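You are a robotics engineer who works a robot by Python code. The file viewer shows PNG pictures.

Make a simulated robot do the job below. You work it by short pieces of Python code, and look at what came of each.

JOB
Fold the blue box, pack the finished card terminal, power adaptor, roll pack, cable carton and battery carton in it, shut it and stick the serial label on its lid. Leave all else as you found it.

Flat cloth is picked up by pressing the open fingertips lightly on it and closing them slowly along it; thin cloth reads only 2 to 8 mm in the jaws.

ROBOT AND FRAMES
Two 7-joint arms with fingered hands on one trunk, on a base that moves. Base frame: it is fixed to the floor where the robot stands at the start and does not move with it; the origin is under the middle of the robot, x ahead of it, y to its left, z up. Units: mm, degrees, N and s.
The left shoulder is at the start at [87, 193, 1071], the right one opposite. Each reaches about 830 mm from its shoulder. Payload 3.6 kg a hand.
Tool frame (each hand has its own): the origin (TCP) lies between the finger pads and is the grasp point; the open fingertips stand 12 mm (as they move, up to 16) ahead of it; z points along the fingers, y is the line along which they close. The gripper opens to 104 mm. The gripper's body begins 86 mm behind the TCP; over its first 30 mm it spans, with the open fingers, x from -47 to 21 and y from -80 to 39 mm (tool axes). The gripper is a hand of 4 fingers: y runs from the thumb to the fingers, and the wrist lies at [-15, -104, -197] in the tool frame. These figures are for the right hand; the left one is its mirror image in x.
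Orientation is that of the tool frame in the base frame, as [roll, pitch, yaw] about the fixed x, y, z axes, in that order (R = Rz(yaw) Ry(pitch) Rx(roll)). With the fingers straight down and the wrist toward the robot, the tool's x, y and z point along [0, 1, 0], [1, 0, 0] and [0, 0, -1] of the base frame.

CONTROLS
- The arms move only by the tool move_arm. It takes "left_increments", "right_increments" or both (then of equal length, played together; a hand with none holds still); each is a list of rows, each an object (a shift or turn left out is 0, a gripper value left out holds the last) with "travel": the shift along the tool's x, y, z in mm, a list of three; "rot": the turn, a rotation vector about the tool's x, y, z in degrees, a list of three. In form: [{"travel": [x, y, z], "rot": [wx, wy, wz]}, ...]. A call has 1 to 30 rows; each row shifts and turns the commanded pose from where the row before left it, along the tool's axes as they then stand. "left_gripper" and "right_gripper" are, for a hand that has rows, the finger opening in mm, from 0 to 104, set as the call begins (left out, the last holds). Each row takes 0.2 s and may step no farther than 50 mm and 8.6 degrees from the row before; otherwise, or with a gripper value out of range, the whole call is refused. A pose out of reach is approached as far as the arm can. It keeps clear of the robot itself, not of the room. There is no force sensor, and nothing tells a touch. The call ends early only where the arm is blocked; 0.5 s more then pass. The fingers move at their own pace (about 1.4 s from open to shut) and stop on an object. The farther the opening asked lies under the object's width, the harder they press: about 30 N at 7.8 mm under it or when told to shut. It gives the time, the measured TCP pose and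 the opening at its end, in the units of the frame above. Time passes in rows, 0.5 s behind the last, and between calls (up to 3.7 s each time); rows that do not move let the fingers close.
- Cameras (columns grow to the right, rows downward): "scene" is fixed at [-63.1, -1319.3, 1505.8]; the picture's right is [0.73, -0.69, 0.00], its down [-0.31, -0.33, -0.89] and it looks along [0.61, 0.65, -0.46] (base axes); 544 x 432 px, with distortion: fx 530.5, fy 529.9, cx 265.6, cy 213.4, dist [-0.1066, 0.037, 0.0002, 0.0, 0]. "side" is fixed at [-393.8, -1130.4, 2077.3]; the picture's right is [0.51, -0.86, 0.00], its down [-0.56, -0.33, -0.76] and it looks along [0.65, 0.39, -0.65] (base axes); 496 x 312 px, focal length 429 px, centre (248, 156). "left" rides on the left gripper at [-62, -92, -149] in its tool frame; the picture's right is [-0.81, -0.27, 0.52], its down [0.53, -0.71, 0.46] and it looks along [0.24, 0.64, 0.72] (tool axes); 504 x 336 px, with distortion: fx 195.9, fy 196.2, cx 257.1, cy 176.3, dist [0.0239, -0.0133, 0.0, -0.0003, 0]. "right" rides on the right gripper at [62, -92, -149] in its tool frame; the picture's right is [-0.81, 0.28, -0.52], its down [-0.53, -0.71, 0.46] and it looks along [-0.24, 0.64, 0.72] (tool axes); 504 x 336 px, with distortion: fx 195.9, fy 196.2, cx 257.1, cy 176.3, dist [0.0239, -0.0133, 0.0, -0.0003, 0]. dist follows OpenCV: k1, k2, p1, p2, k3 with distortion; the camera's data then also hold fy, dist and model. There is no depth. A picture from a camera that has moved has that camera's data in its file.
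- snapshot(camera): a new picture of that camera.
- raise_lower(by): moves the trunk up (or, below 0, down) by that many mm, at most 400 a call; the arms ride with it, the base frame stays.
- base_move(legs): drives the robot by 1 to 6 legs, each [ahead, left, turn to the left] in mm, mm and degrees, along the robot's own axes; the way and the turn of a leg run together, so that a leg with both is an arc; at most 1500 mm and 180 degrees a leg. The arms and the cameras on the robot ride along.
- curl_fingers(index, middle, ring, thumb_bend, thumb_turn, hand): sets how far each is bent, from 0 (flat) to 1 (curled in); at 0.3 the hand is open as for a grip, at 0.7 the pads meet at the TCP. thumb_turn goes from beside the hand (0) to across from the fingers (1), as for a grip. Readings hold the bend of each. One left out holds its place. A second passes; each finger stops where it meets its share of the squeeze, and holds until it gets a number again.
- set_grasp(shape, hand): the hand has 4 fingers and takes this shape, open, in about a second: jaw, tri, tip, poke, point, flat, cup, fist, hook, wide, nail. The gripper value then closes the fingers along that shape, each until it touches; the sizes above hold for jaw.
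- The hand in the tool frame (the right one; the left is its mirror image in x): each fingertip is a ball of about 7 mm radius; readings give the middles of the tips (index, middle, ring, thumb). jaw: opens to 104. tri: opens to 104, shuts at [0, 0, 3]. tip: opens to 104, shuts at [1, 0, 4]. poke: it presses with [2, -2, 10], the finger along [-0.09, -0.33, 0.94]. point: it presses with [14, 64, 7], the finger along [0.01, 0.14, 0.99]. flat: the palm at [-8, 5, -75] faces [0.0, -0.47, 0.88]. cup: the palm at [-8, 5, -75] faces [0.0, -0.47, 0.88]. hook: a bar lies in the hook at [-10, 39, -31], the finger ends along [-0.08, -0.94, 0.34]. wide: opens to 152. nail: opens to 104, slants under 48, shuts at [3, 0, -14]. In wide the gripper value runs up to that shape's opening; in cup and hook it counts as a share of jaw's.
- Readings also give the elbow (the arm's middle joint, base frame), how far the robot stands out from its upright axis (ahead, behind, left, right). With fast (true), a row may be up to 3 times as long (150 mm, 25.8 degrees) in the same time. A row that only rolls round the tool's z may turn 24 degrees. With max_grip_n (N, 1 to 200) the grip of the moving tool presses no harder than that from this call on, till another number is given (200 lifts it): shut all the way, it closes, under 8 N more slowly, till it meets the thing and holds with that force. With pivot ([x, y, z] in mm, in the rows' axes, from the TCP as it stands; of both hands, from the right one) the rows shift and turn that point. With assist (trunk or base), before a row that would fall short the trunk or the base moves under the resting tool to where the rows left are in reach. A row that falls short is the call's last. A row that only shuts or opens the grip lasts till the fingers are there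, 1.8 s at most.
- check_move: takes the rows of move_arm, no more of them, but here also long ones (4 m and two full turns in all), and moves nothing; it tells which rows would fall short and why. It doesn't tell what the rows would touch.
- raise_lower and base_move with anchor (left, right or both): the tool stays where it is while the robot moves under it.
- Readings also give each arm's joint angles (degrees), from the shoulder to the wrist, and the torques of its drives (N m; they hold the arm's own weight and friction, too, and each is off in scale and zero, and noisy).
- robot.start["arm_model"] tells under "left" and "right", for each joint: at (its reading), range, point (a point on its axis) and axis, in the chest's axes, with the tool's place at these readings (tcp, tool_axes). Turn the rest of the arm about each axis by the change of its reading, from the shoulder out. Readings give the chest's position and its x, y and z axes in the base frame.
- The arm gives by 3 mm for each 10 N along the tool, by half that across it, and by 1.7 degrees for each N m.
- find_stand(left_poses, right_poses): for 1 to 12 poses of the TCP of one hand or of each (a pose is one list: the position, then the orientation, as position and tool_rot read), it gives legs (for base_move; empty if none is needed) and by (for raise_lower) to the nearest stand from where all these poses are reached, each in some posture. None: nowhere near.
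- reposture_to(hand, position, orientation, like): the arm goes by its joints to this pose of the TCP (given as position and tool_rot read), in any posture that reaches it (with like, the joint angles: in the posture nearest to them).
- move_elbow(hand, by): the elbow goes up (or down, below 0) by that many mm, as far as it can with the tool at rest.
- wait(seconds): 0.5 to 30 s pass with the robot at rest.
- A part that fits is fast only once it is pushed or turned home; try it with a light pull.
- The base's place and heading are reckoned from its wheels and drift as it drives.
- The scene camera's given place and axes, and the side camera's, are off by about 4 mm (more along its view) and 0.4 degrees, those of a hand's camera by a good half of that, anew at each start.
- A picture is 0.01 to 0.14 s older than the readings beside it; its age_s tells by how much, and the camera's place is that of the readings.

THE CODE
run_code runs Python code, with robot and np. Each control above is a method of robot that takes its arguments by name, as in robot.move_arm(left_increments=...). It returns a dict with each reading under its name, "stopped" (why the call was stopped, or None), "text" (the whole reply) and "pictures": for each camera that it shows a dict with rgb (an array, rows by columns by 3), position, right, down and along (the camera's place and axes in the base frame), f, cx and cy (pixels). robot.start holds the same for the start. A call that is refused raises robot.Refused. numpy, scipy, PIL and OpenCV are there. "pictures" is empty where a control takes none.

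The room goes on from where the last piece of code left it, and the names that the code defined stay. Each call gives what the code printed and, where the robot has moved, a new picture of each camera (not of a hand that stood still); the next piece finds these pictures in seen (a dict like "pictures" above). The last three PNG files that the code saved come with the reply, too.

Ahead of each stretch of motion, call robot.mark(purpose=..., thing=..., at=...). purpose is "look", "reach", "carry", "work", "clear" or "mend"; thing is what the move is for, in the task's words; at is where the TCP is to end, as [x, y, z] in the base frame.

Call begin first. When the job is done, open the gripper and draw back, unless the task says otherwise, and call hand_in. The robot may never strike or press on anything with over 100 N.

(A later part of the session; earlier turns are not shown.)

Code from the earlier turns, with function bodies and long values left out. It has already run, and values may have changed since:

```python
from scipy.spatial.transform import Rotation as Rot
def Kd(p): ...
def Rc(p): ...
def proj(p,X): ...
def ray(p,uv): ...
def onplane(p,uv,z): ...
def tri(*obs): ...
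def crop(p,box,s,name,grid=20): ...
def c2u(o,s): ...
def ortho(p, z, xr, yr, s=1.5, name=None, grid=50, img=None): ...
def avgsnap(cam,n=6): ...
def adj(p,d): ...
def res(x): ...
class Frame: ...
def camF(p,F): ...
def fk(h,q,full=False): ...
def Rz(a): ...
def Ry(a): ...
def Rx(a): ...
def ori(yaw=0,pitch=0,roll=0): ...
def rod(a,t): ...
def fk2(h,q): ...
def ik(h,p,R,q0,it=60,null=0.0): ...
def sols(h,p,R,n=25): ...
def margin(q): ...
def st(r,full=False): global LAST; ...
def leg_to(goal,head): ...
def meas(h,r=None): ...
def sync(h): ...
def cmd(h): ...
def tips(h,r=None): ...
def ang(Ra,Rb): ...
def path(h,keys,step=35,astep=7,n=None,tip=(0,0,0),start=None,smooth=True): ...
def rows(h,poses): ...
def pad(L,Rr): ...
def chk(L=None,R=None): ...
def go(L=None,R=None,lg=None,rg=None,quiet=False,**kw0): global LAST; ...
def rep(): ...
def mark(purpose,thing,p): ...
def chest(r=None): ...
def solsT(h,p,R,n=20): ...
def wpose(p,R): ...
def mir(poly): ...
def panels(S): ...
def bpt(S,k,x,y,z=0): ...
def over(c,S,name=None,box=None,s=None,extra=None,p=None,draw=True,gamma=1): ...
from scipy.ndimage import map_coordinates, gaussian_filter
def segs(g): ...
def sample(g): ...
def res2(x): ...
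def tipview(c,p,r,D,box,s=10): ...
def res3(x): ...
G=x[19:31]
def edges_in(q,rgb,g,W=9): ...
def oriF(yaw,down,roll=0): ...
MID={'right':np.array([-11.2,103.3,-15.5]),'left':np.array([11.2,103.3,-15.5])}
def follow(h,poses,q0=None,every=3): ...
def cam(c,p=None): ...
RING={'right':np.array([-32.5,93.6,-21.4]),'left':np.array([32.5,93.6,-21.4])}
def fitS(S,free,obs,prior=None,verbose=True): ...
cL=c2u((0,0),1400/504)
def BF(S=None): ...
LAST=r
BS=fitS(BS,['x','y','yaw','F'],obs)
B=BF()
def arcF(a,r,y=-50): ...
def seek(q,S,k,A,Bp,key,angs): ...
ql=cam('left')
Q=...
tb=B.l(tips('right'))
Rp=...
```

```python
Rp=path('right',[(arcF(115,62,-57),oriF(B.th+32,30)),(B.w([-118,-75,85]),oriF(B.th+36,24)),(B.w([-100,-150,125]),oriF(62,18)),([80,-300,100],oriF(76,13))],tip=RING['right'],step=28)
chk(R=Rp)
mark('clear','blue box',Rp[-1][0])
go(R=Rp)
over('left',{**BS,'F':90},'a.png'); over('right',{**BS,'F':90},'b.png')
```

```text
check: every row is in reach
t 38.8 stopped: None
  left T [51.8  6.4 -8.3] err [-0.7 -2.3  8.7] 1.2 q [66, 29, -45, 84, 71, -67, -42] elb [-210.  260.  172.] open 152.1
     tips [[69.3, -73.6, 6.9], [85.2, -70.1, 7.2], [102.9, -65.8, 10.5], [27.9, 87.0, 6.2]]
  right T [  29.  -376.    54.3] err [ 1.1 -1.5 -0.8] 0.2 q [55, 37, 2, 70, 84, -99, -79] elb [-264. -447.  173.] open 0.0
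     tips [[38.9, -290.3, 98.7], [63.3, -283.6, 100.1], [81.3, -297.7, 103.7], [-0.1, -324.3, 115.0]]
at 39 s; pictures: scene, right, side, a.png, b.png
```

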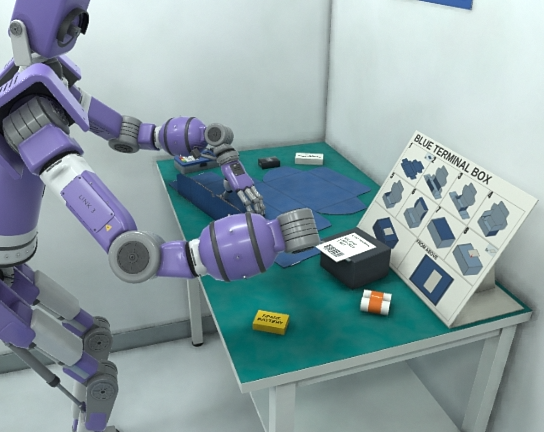

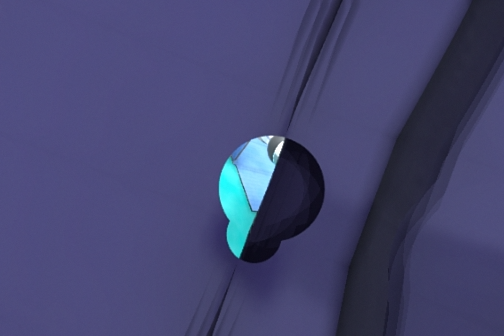

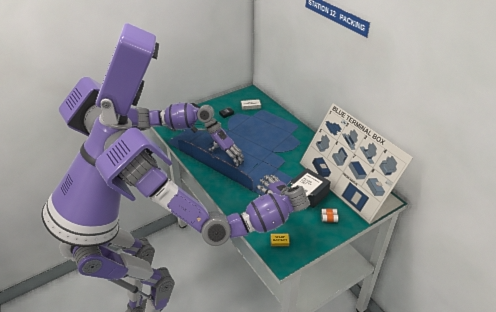

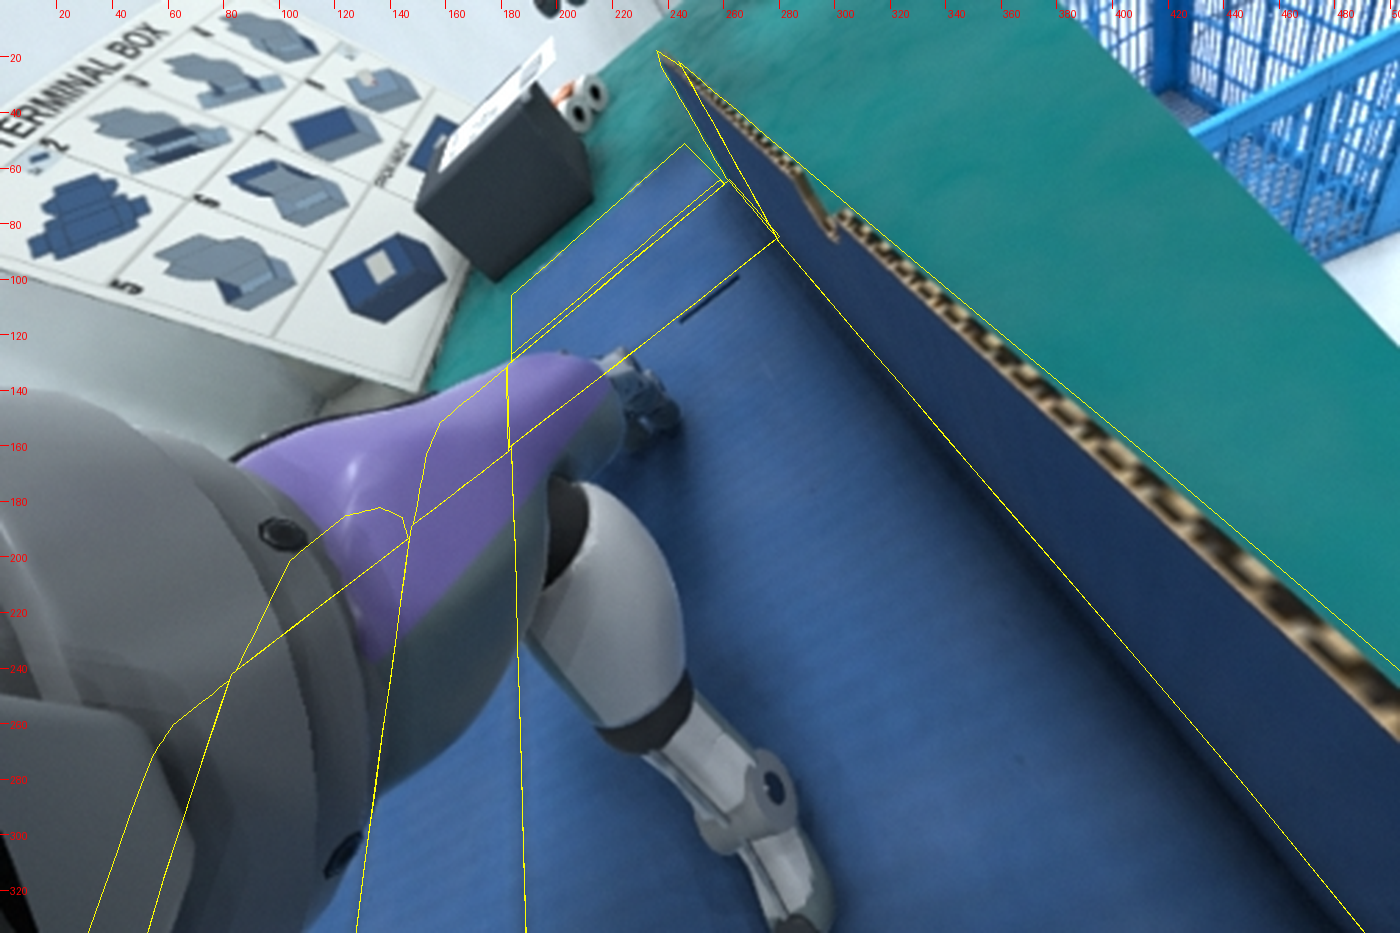

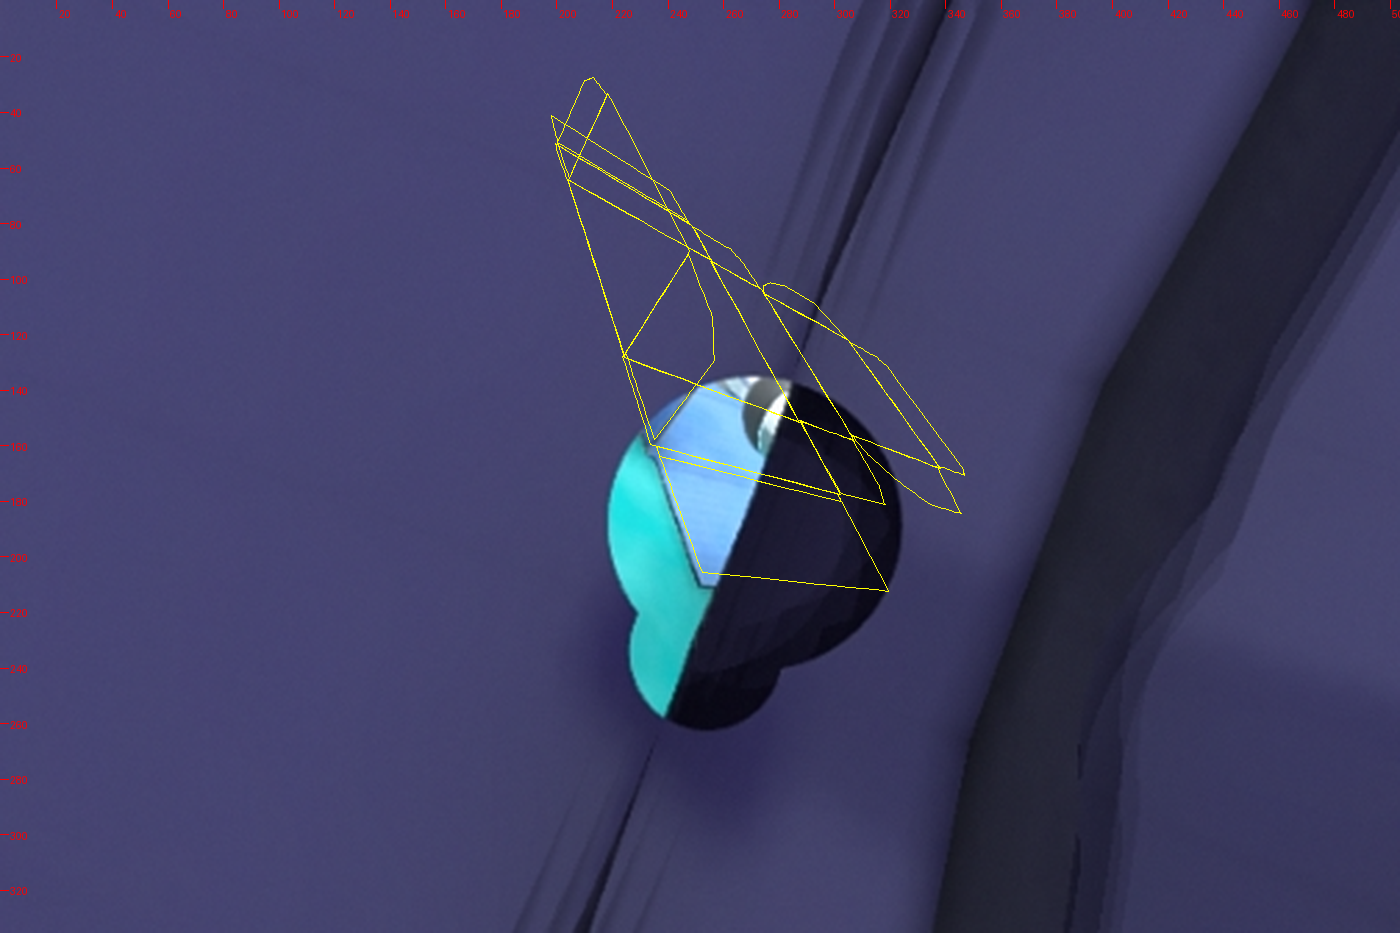

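```python
BS['F']=91
def lpose(x,y,yaw,z=-15,off=(0,15)): F_=Frame([x,y,0],yaw); return (F_.w([*off,z]),ori(yaw-90,0))
L=path('left',[lpose(20,-10,13)],step=8)
mark('work','blue box',lpose(-72,-65,-1.5)[0])
go(L=L); print(LAST['left_fingertips'])
over('left',{**BS,'x':20,'y':-10,'yaw':13},'a.png')
```

```text
t 40.2 stopped: None
  left T [20.6  3.9 -8.2] err [ 3.9 -0.7  6.8] 1.1 q [62, 32, -46, 92, 71, -68, -40] elb [-227.  276.  166.] open 152.0
     tips [[33.9, -77.0, 6.8], [50.4, -72.7, 7.1], [67.8, -71.0, 10.3], [1.4, 84.1, 5.8]]
  right T [  30.3 -377.3   54.7] err [ 2.3 -2.8 -0.4] 0.2 q [55, 37, 2, 70, 84, -99, -79] elb [-264. -447.  173.] open 0.0
     tips [[40.4, -292.3, 97.6], [64.5, -284.8, 100.3], [82.6, -298.9, 103.9], [1.2, -325.5, 115.4]]
[[-5.7, 82.0, -13.6], [11.4, 81.7, -13.9], [28.7, 84.1, -16.9], [0.0, -82.2, -15.5]]
at 40 s; pictures: scene, left, side, a.png
```

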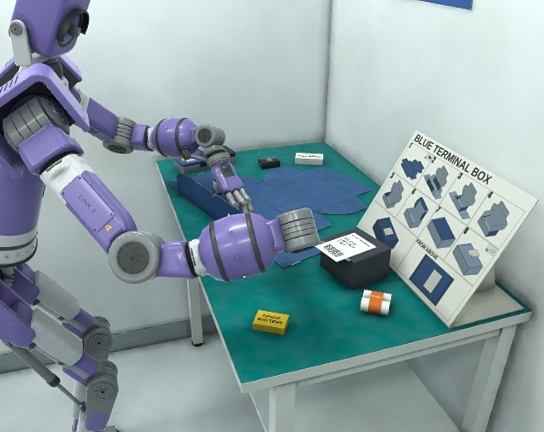

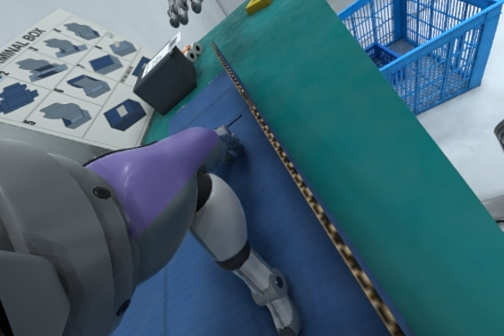

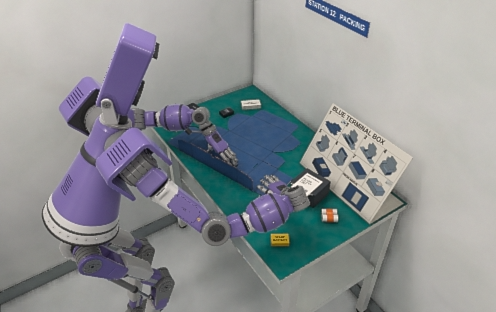

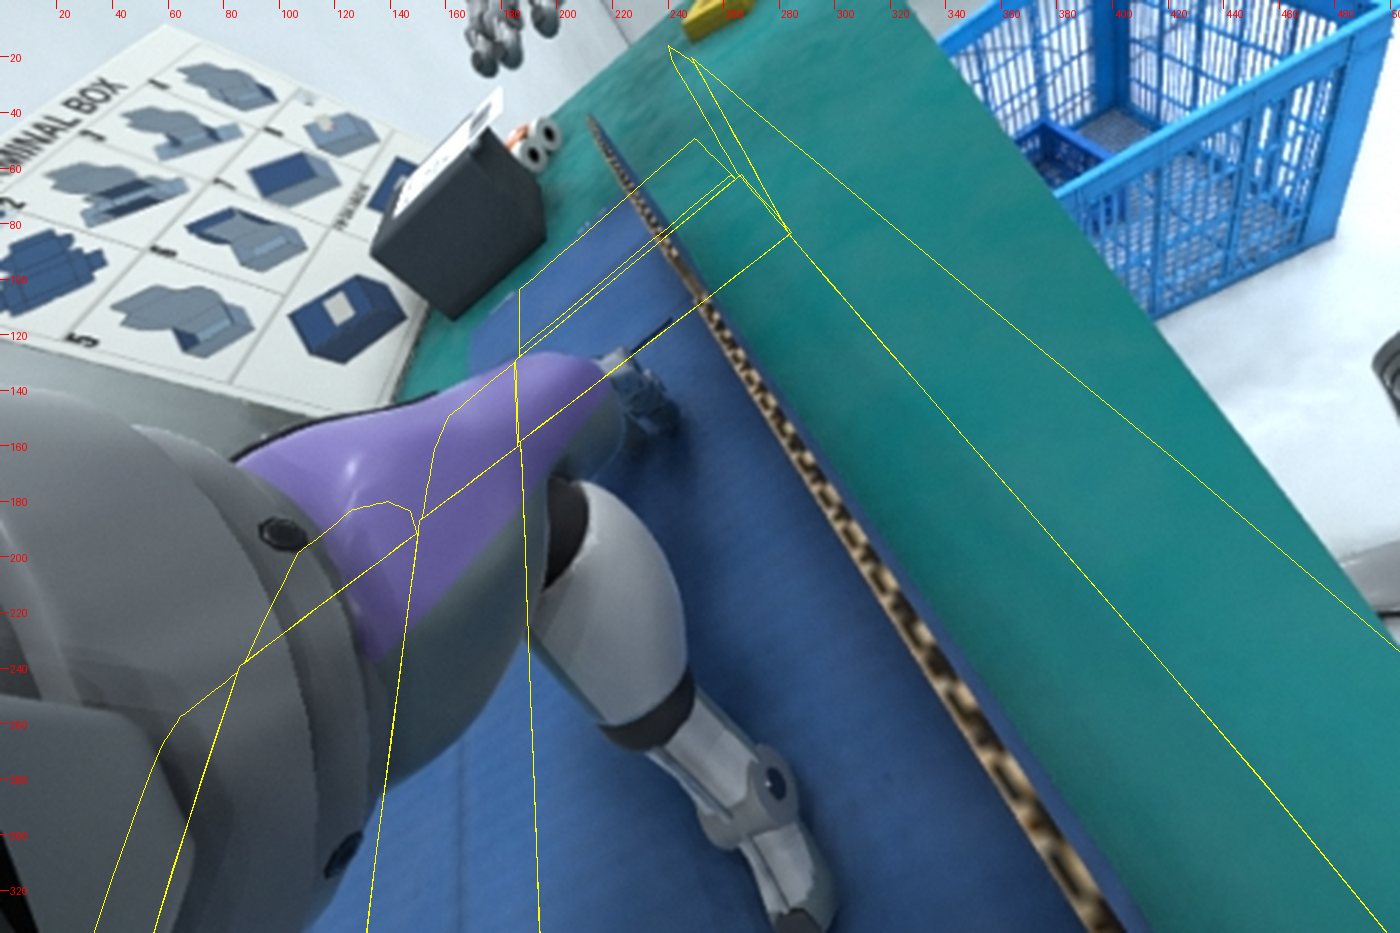

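```python
def lpose(x,y,yaw,z=-1,off=(-70,25),rel=-89): F_=Frame([x,y,0],yaw); return (F_.w([*off,z]),ori(yaw+rel,0))
L=path('left',[lpose(56.8,-5.7,16.5,off=(-40,22),z=0),lpose(56.8,-5.7,16.5),lpose(0,-22,9.5),lpose(-50,-46,2.5),lpose(-84,-64,-1.5)],step=11)
chk(L=L); follow('left',L,every=5)
mark('work','blue box',L[-1][0])
go(L=L)
BS.update(x=-84,y=-64,yaw=-1.5)
over('left',BS,'a.png'); over('side',BS,'b.png',box=(140,90,340,230))
```

```text
check: every row is in reach
    0 [14.  4. -3.] [62, 33, -46, 95, 69, -68, -35] [-230.  282.  167.] 
    5 [-31.  -3.  -1.] [58, 37, -48, 106, 66, -67, -28] [-251.  302.  165.] 
    10 [-79. -10.  -1.] [56, 41, -50, 114, 66, -66, -28] [-266.  317.  167.] 
    15 [-126.  -26.   -1.] [55, 42, -54, 121, 65, -67, -28] [-273.  321.  165.] 
    18 [-153.  -37.   -1.] [54, 42, -57, 125, 63, -67, -27] [-276.  319.  163.] 
t 44.5 stopped: None
  left T [-154.1  -37.9   -1.3] err [-0.8 -0.7 -0.3] 0.4 q [51, 40, -53, 125, 62, -70, -28] elb [-283.  312.  155.] open 152.0
     tips [[-160.5, -120.6, 13.1], [-144.4, -121.5, 10.7], [-125.9, -122.3, 15.0], [-153.4, 45.6, 14.7]]
  right T [  30.3 -377.2   54.5] err [ 2.4 -2.7 -0.6] 0.2 q [55, 37, 2, 70, 84, -99, -79] elb [-264. -447.  173.] open 0.0
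     tips [[40.3, -291.3, 98.9], [64.6, -284.7, 100.1], [82.6, -298.8, 103.7], [1.2, -325.3, 115.2]]
at 44 s; pictures: scene, left, side, a.png, b.png
```

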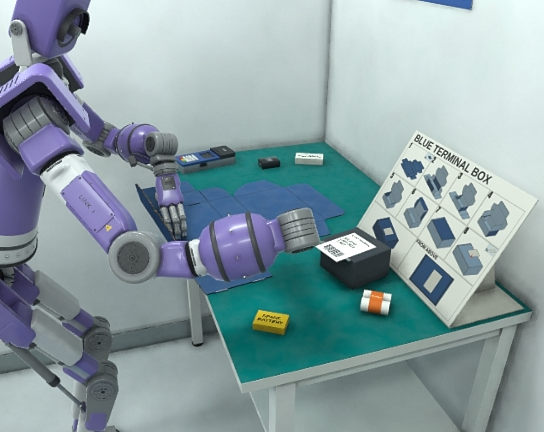

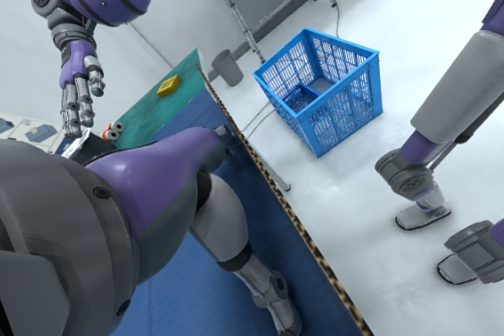

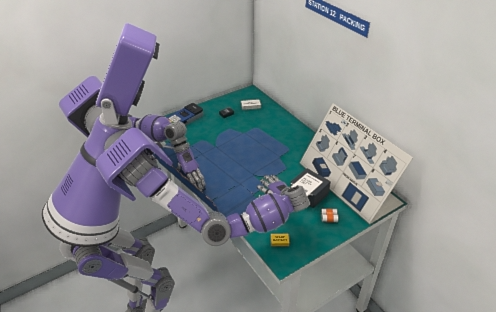

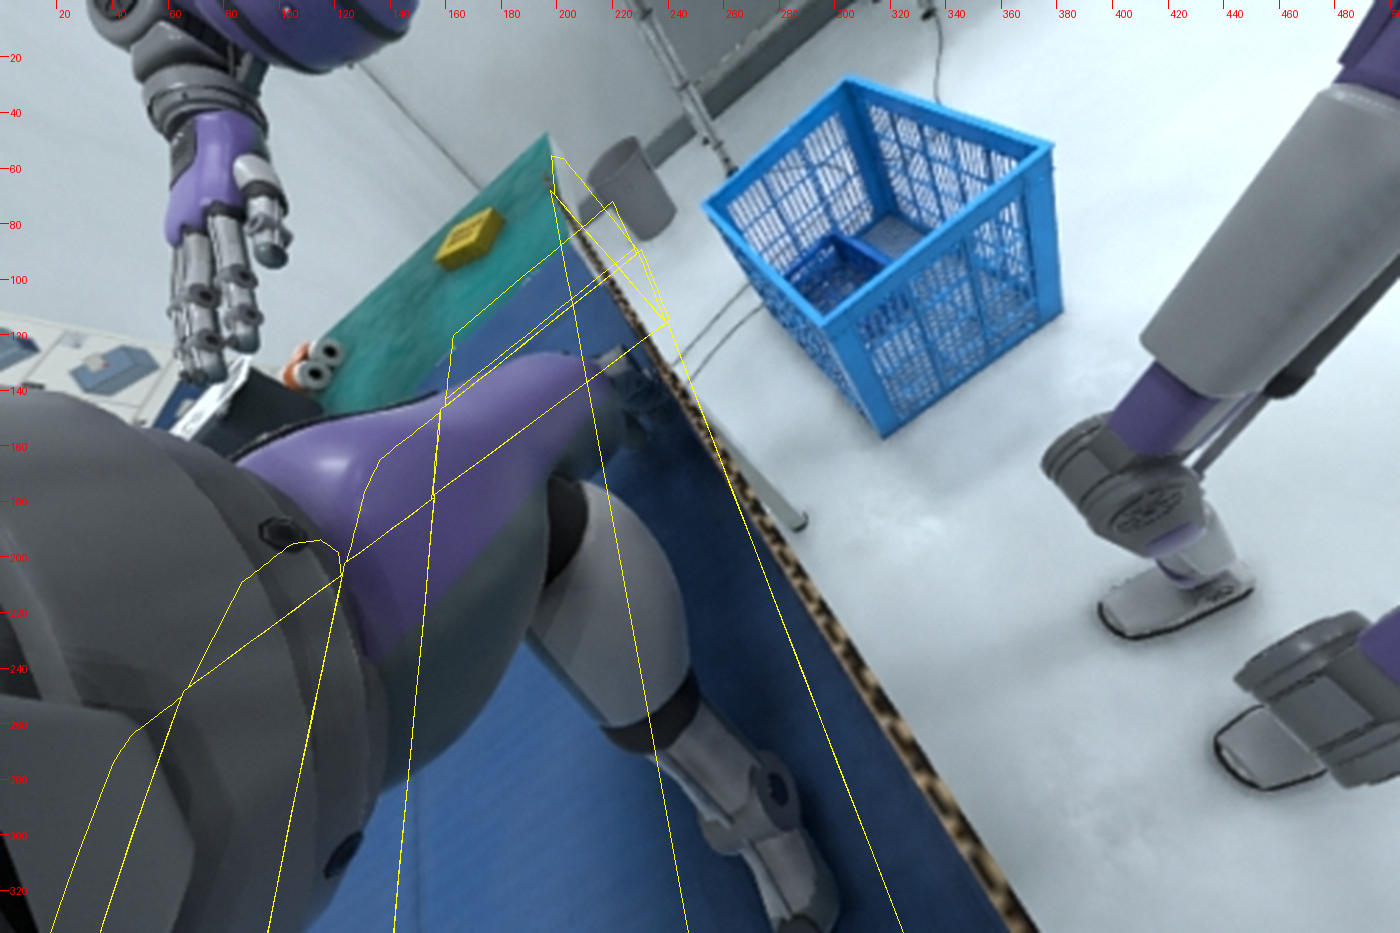

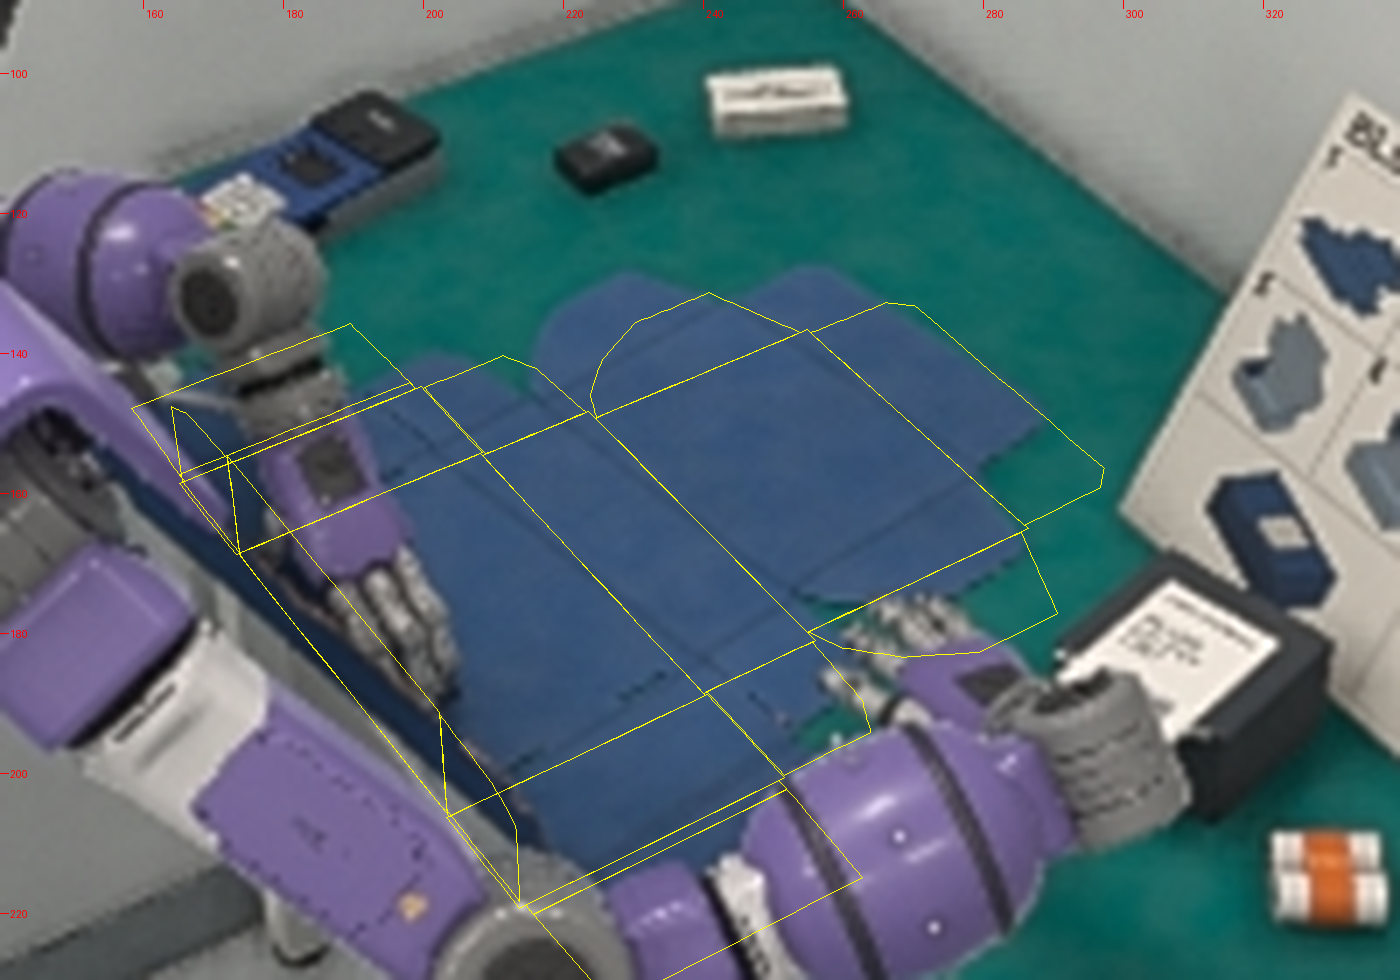

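```python
def outline_pts(skip=()):
    g=G; out=[]
    for m,s_ in ((1,'L'),(-1,'R')):
        E=[('I'+s_,(-22,m*300.4),(22,m*300.4),(0,m)),('eB'+s_,(97,m*212.3),(142,m*212.3),(0,m)),('d'+s_,(250,m*193.7),(297,m*193.7),(0,m)),('tuck',(345,m*117.5),(390,m*116.7),(0,m)),
           ('I'+s_,(83.7,m*228),(81.5,m*290),(1,0)),('I'+s_,(-83.7,m*228),(-81.5,m*290),(-1,0)),('tuck',(411.9,0),(411.9,m*95),(1,0))]
        for k,A,Bp,nv in E:
            if k in skip: continue
            for t in np.linspace(0,1,4): out.append((k,np.array([*(np.array(A)*(1-t)+np.array(Bp)*t),0]),np.array([*nv,0.])))
    return out
def autofit(S,free,camsq,W=(30,14,9),skip=()):
    for w in W:
        O=[]; X=panels(S)
        for q in camsq:
            rgb=q['rgb'].astype(float); f=(rgb[...,2]-rgb[...,1])/(rgb[...,2]+rgb[...,1]+1); H_,W_=f.shape
            for k,p,nv in outline_pts(skip):
                R,t=X[k]; ts=np.linspace(-w,w,81); uv=proj(q,(p+ts[:,None]*nv)@R.T+t)
                if (uv<2).any() or (uv[:,0]>W_-3).any() or (uv[:,1]>H_-3).any(): continue
                v=map_coordinates(f,[uv[:,1],uv[:,0]],order=1); red=map_coordinates(rgb[...,0]/(rgb[...,1]+1),[uv[:,1],uv[:,0]],order=1)
                if red.max()>.8 or v[0]<.1 or v[-1]>v[0]-.08: continue
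                th_=(v[0]+v[-8:].mean())/2; j=np.argmax(v<th_); i=j-1+(v[j-1]-th_)/(v[j-1]-v[j]); tv=np.array([-nv[1],nv[0],0])
                O.append((q,k,(tuple((p-10*tv)[:2]),tuple((p+10*tv)[:2])),np.array([np.interp(i,np.arange(81),uv[:,0]),np.interp(i,np.arange(81),uv[:,1])])))
        S=fitS(S,free,O,verbose=False)
    print(len(O),S); return S
qs=cam('scene'); qd=cam('side')
BS=autofit({**BS,'x':-84,'y':-35,'yaw':5},['x','y','yaw'],[qs,qd])
over('scene',BS,'a.png',box=(110,130,390,310)); over('left',BS,'b.png')
```

```text
67 {'yaw': 6.8, 'F': 91, 'x': -88.4, 'y': -53.2}
at 44 s; pictures: a.png, b.png
```

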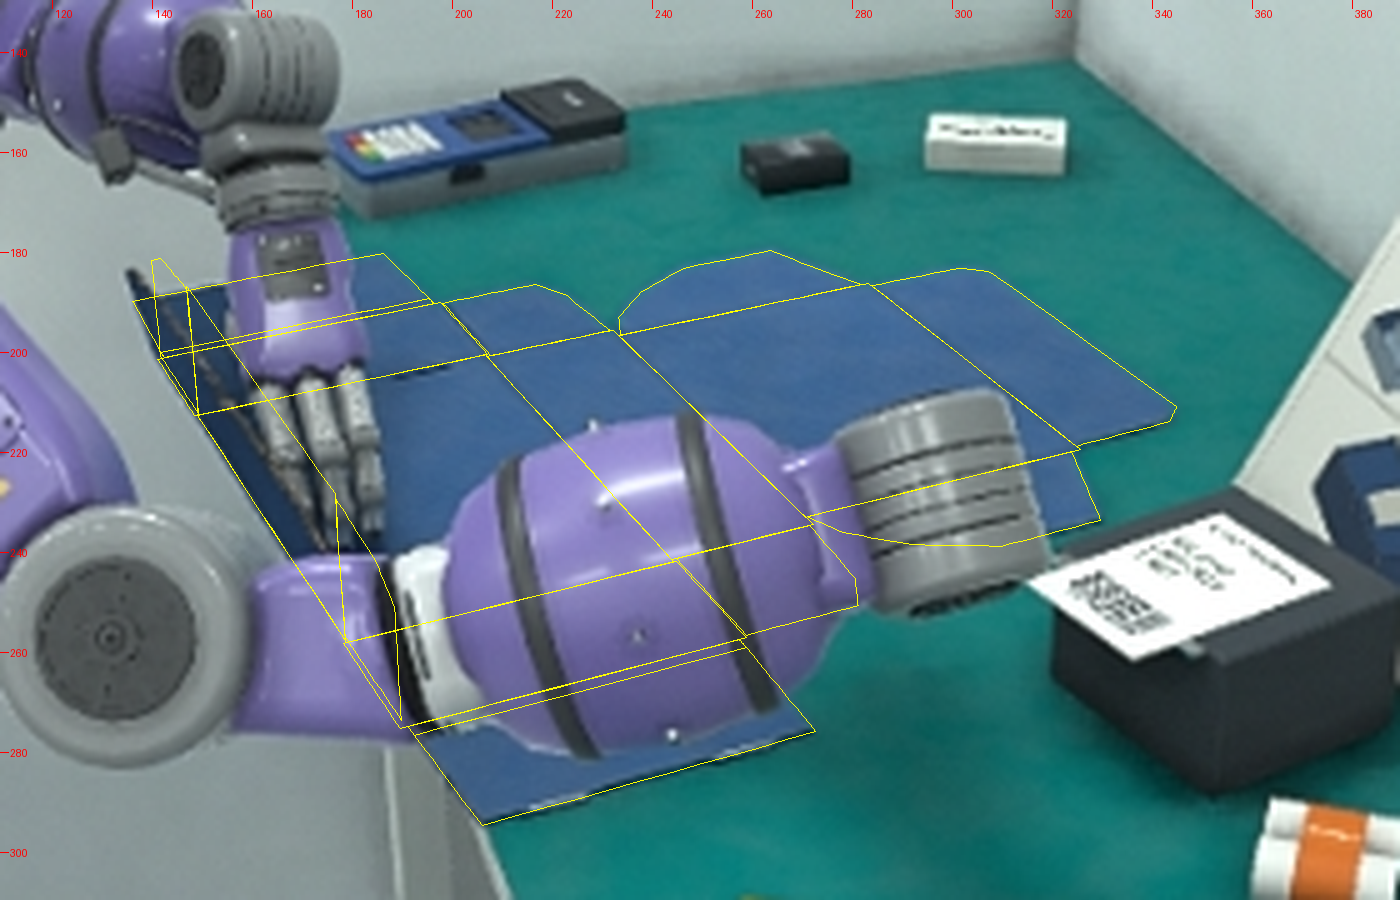

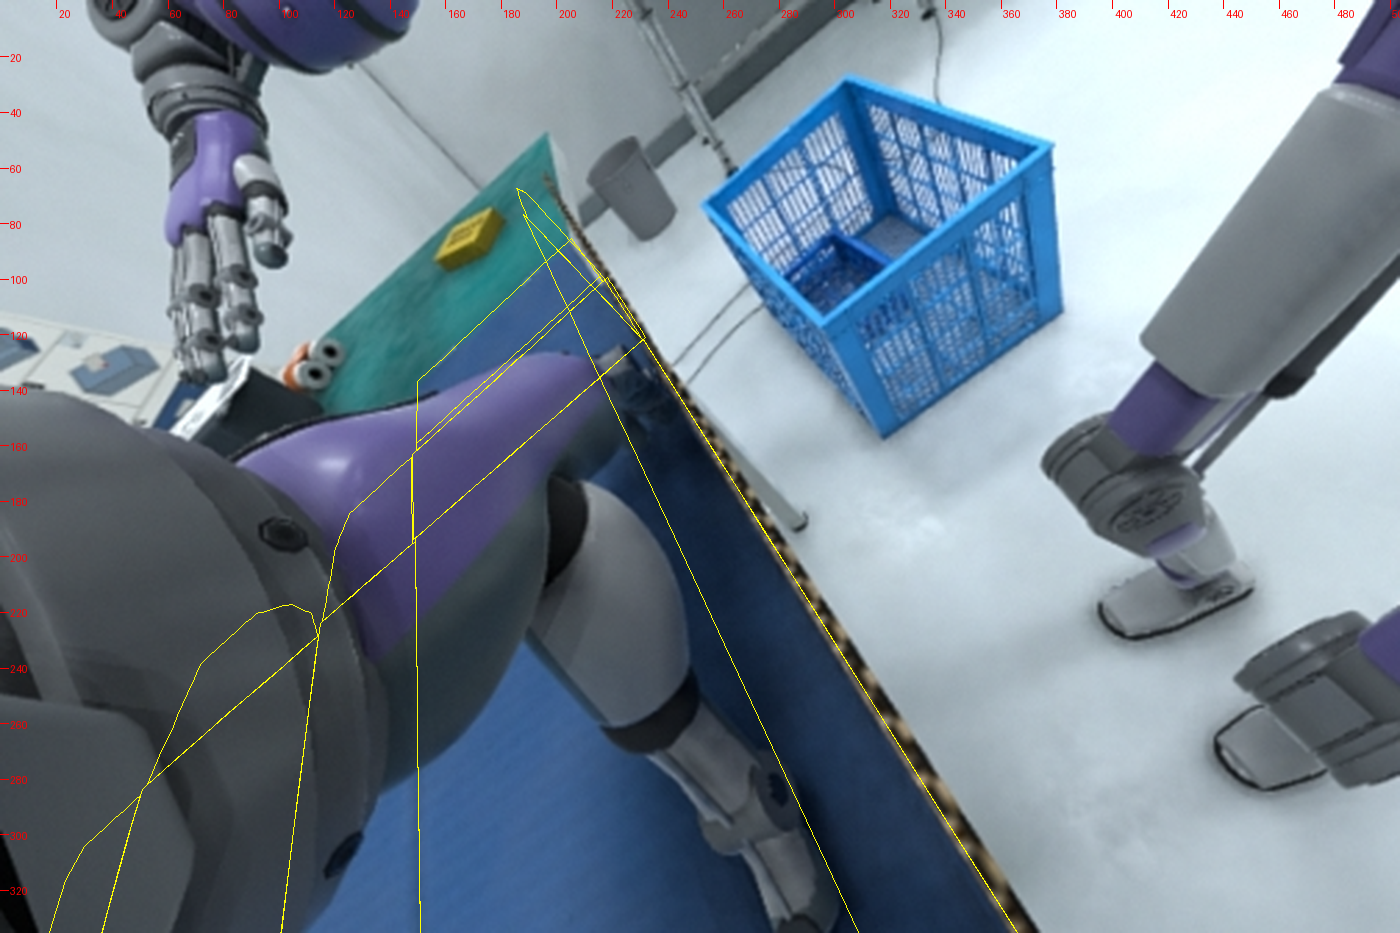

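```python
def about(pose,pt,axis,deg):
    Ri=rod(np.array(axis,float)/np.linalg.norm(axis),np.radians(deg)); p,R=pose; pt=np.array(pt,float); return (Ri@(p-pt)+pt,Ri@R)
EDGE=(np.array([-121.7,0,-2.]),np.array([-0.027,-1,0]))
p0,R0=cmd('left'); base=about((np.array([p0[0]+1,p0[1],-8.6]),R0),[-156,-40,5],EDGE[1],5)
L=path('left',[base]+[about(base,*EDGE,a) for a in (6.5,13.5)],step=3,astep=2.5)
chk(L=L); print(len(L),L[-1][0])
mark('work','blue box',L[-1][0])
go(L=L)
def tilted(S,a):
    R,t=panels(S)['base']; t2,R2=about((t,R),*EDGE,a); e=Rot.from_matrix(R2).as_euler('ZYX',degrees=True)
    return {**S,'x':t2[0],'y':t2[1],'z':t2[2],'yaw':e[0],'tilt':-e[1],'roll':e[2]}
over('scene',tilted(BS,13.5),'a.png',box=(110,130,390,310)); over('side',tilted(BS,13.5),'b.png',box=(140,90,340,230))
```

```text
check: every row is in reach
9 [-148.9  -37.3  -14.7]
t 46.8 stopped: None
  left T [-150.4  -37.6  -13.6] err [-1.5 -0.3  1.1] 0.3 q [42, 44, -55, 132, 39, -60, -29] elb [-326.  328.  146.] open 152.2
     tips [[-161.2, -119.7, -0.2], [-144.6, -121.8, 3.2], [-129.2, -121.7, 12.1], [-154.3, 45.4, 0.8]]
  right T [  30.3 -377.2   54.5] err [ 2.4 -2.7 -0.6] 0.2 q [55, 37, 2, 70, 84, -99, -79] elb [-264. -447.  173.] open 0.0
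     tips [[39.2, -292.0, 99.1], [64.6, -284.7, 100.1], [82.6, -298.8, 103.7], [1.2, -325.3, 115.2]]
at 47 s; pictures: scene, left, side, a.png, b.png
```

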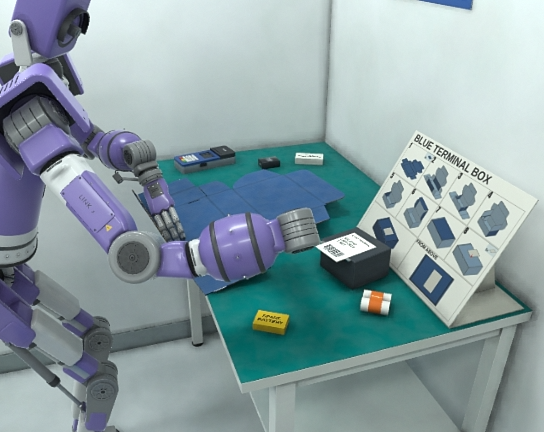

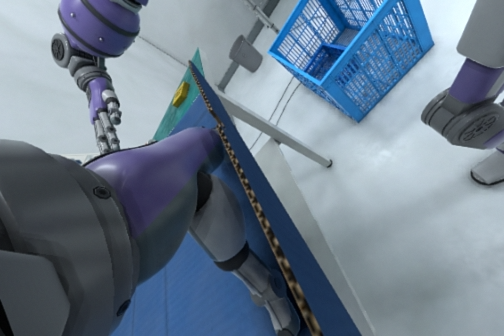

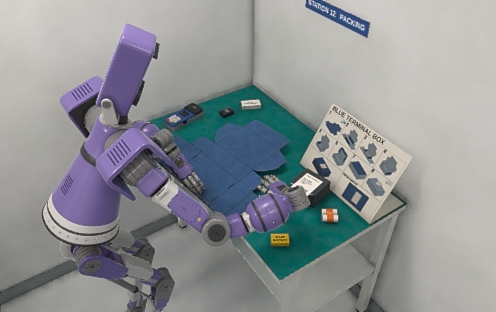

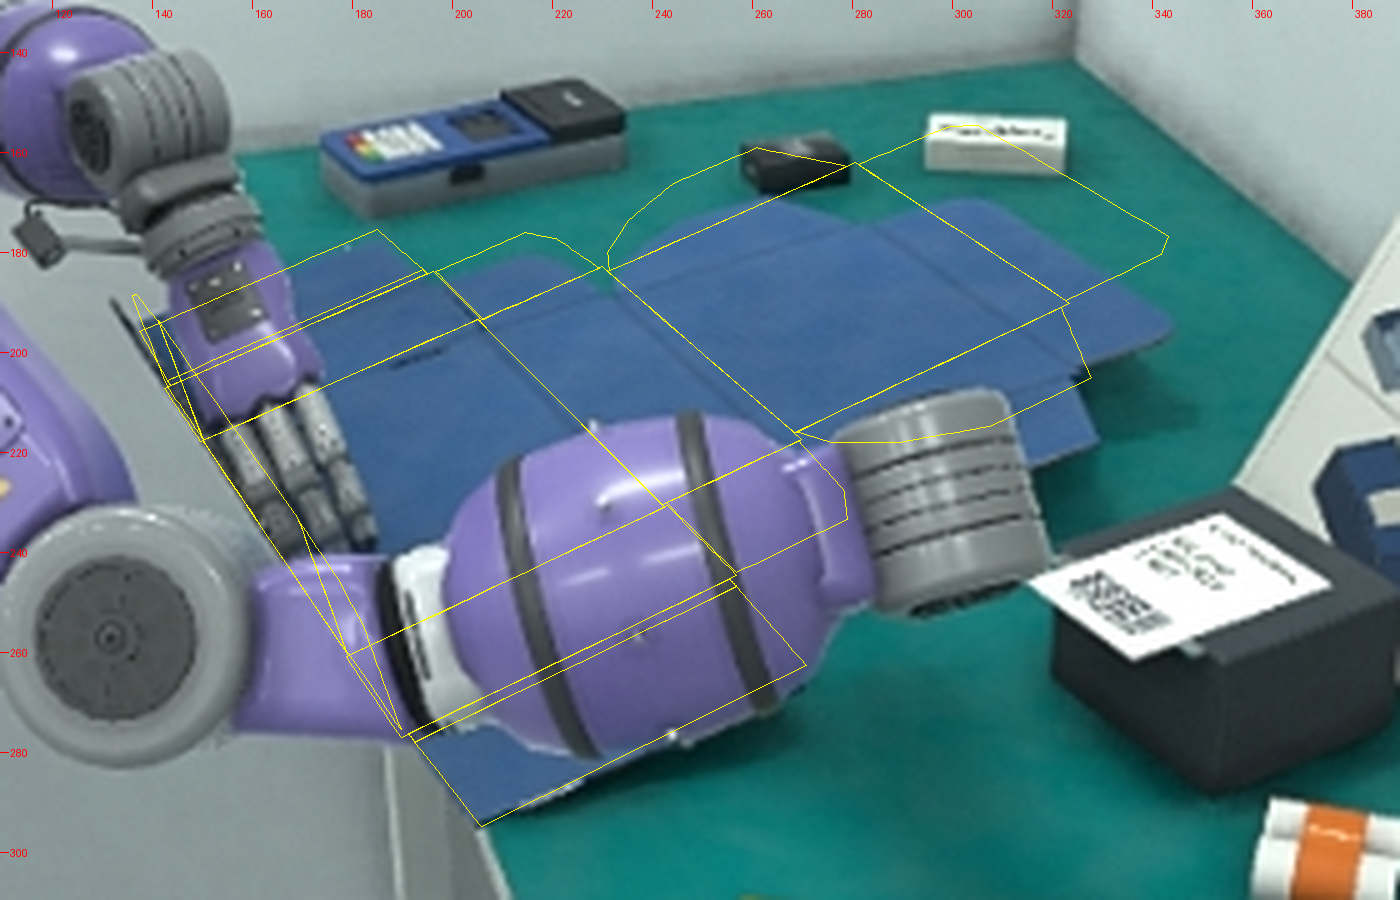

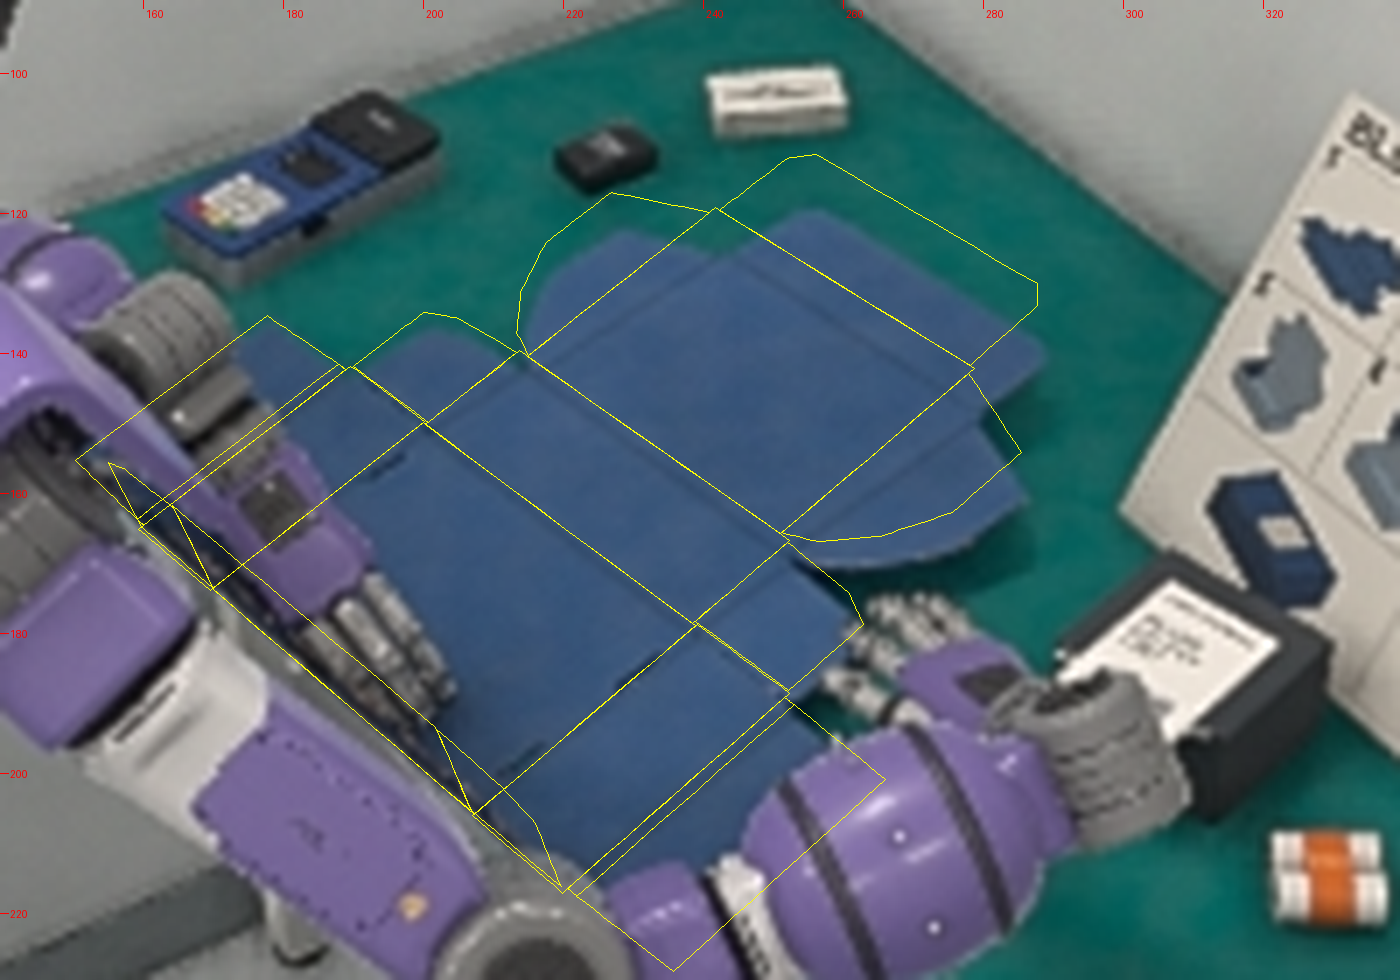

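```python
qs=cam('scene'); qd=cam('side'); cS=c2u((110,130),5); cD=c2u((140,90),7)
obs=[(qs,'IR',(-81,-300.4),cS(482,824)),(qs,'base',(45.8,126.8),cS(418,358)),(qs,'IL',(81,300.4),cS(378,240)),(qs,'dR',(303,-193.5),cS(1100,440)),(qs,'dL',(303,193.5),cS(770,199)),(qs,'tuck',(398,-116.5),cS(1168,337)),
(qd,'base',(45.8,126.8),cD(387,467)),(qd,'base',(45.8,-126.8),cD(641,672)),(qd,'base',(-45.8,-126.8),cD(521,762)),(qd,'IL',(81,300.4),cD(268,329)),(qd,'dR',(303,-193.5),cD(1028,500)),(qd,'dL',(303,193.5),cD(622,230)),(qd,'lid',(167,-122),cD(790,556)),(qd,'lid',(335.5,-120),cD(978,418)),(qd,'lid',(335.5,120),cD(720,258))]
Q=fitS(tilted(BS,11),['x','y','z','yaw','tilt','roll','B','lid'],obs)
for k,x_,y_ in (('SR',88,-214),('IR',81,-300),('eBR',100,-212),('eBR',150,-212),('B',150,-120),('lid',180,-120),('dR',203,-172)): print(k,x_,y_,bpt(Q,k,x_,y_))
B=BF(Q)
keys=[(B.w([168,-226,30]),oriF(82,13)),(B.w([166,-215,8]),oriF(82,11)),(B.w([162,-92,8]),oriF(83,9))]
Rp=path('right',keys,tip=MID['right'],step=16); follow('right',Rp); chk(R=Rp)
```

```text
{'yaw': 7.0, 'F': 91, 'x': -90.2, 'y': -55.4, 'z': 7.0, 'tilt': 8.8, 'roll': -1.6, 'B': -2.1, 'lid': -1.6} res [-0.2, -0.1, 0.2, 0.2, 0.1, -0.1, 0.0, 0.5, -0.9, 0.1, 0.5, -0.0, -0.6, 0.7, 0.0, -0.0, 0.2, 0.3, 0.2, -0.7, 0.0, -0.6, -0.3, 0.4, -0.5, -0.1, 0.2, -0.4, 0.9, -0.4]
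SR 88 -214 [  21.3 -257.2   26.4]
IR 81 -300 [  24.5 -343.4   27.7]
eBR 100 -212 [  32.9 -253.8   27.7]
eBR 150 -212 [  82.2 -247.8   33.5]
B 150 -120 [  71.4 -156.5   31. ]
lid 180 -120 [ 101.  -152.9   34.1]
dR 203 -172 [ 129.8 -201.8   37.6]
    0 [  43. -372.   44.] [59, 36, -2, 65, 84, -97, -82] [-252. -440.  178.] 
    3 [  73. -361.   10.] [69, 33, -11, 45, 83, -94, -94] [-211. -420.  200.] 
    6 [  78. -344.  -33.] [74, 28, -15, 28, 83, -91, -106] [-186. -397.  211.] 
    9 [  72. -315.  -38.] [68, 28, -16, 39, 86, -89, -100] [-205. -396.  187.] 
    12 [  66. -273.  -39.] [63, 27, -17, 50, 87, -86, -93] [-221. -391.  166.] 
    15 [  59. -218.  -40.] [59, 25, -19, 59, 87, -81, -87] [-233. -378.  148.] 
check: every row is in reach
at 47 s; pictures: scene, side
```

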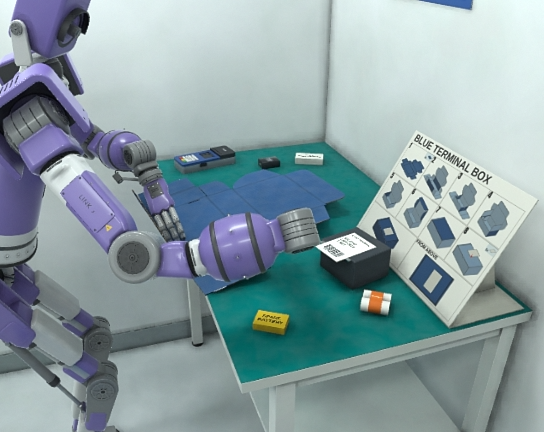

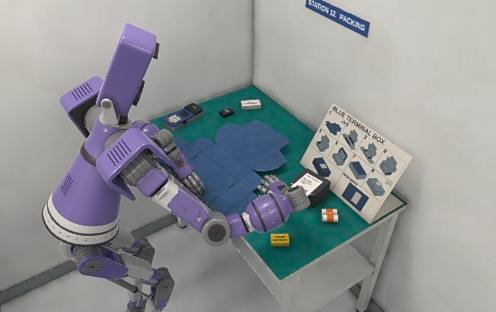

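```python
keys=[(B.w([168,-228,30]),oriF(81,11)),(B.w([166,-214,8]),oriF(82,8)),(B.w([160,-95,8]),oriF(84,6))]
Rp=path('right',keys,tip=MID['right'],step=16)
L=path('left',[about(base,*EDGE,18.5)],n=4)
chk(L=L,R=Rp)
mark('reach','blue box',Rp[-1][0])
go(L=L,R=Rp)
over('scene',tilted(BS,14),'a.png',box=(110,130,390,310),draw=False); over('side',tilted(BS,14),'b.png',box=(140,90,340,230))
```

```text
check: every row is in reach
t 51.0 stopped: None
  left T [-149.5  -38.   -15.6] err [-1.8 -0.7  1.3] 0.3 q [39, 44, -56, 134, 31, -57, -29] elb [-334.  331.  141.] open 152.2
     tips [[-162.6, -119.6, -5.3], [-145.0, -120.8, 2.1], [-130.5, -122.1, 11.6], [-155.1, 46.5, -1.9]]
  right T [  60.8 -220.   -47. ] err [ 1.2 -1.5 -2. ] 0.2 q [59, 18, -7, 54, 78, -88, -93] elb [-225. -351.  139.] open 0.0
     tips [[57.4, -140.6, 7.8], [81.5, -130.1, 10.3], [101.3, -141.8, 12.6], [24.3, -180.6, 18.8]]
at 51 s; pictures: scene, right, left, side, a.png, b.png
```

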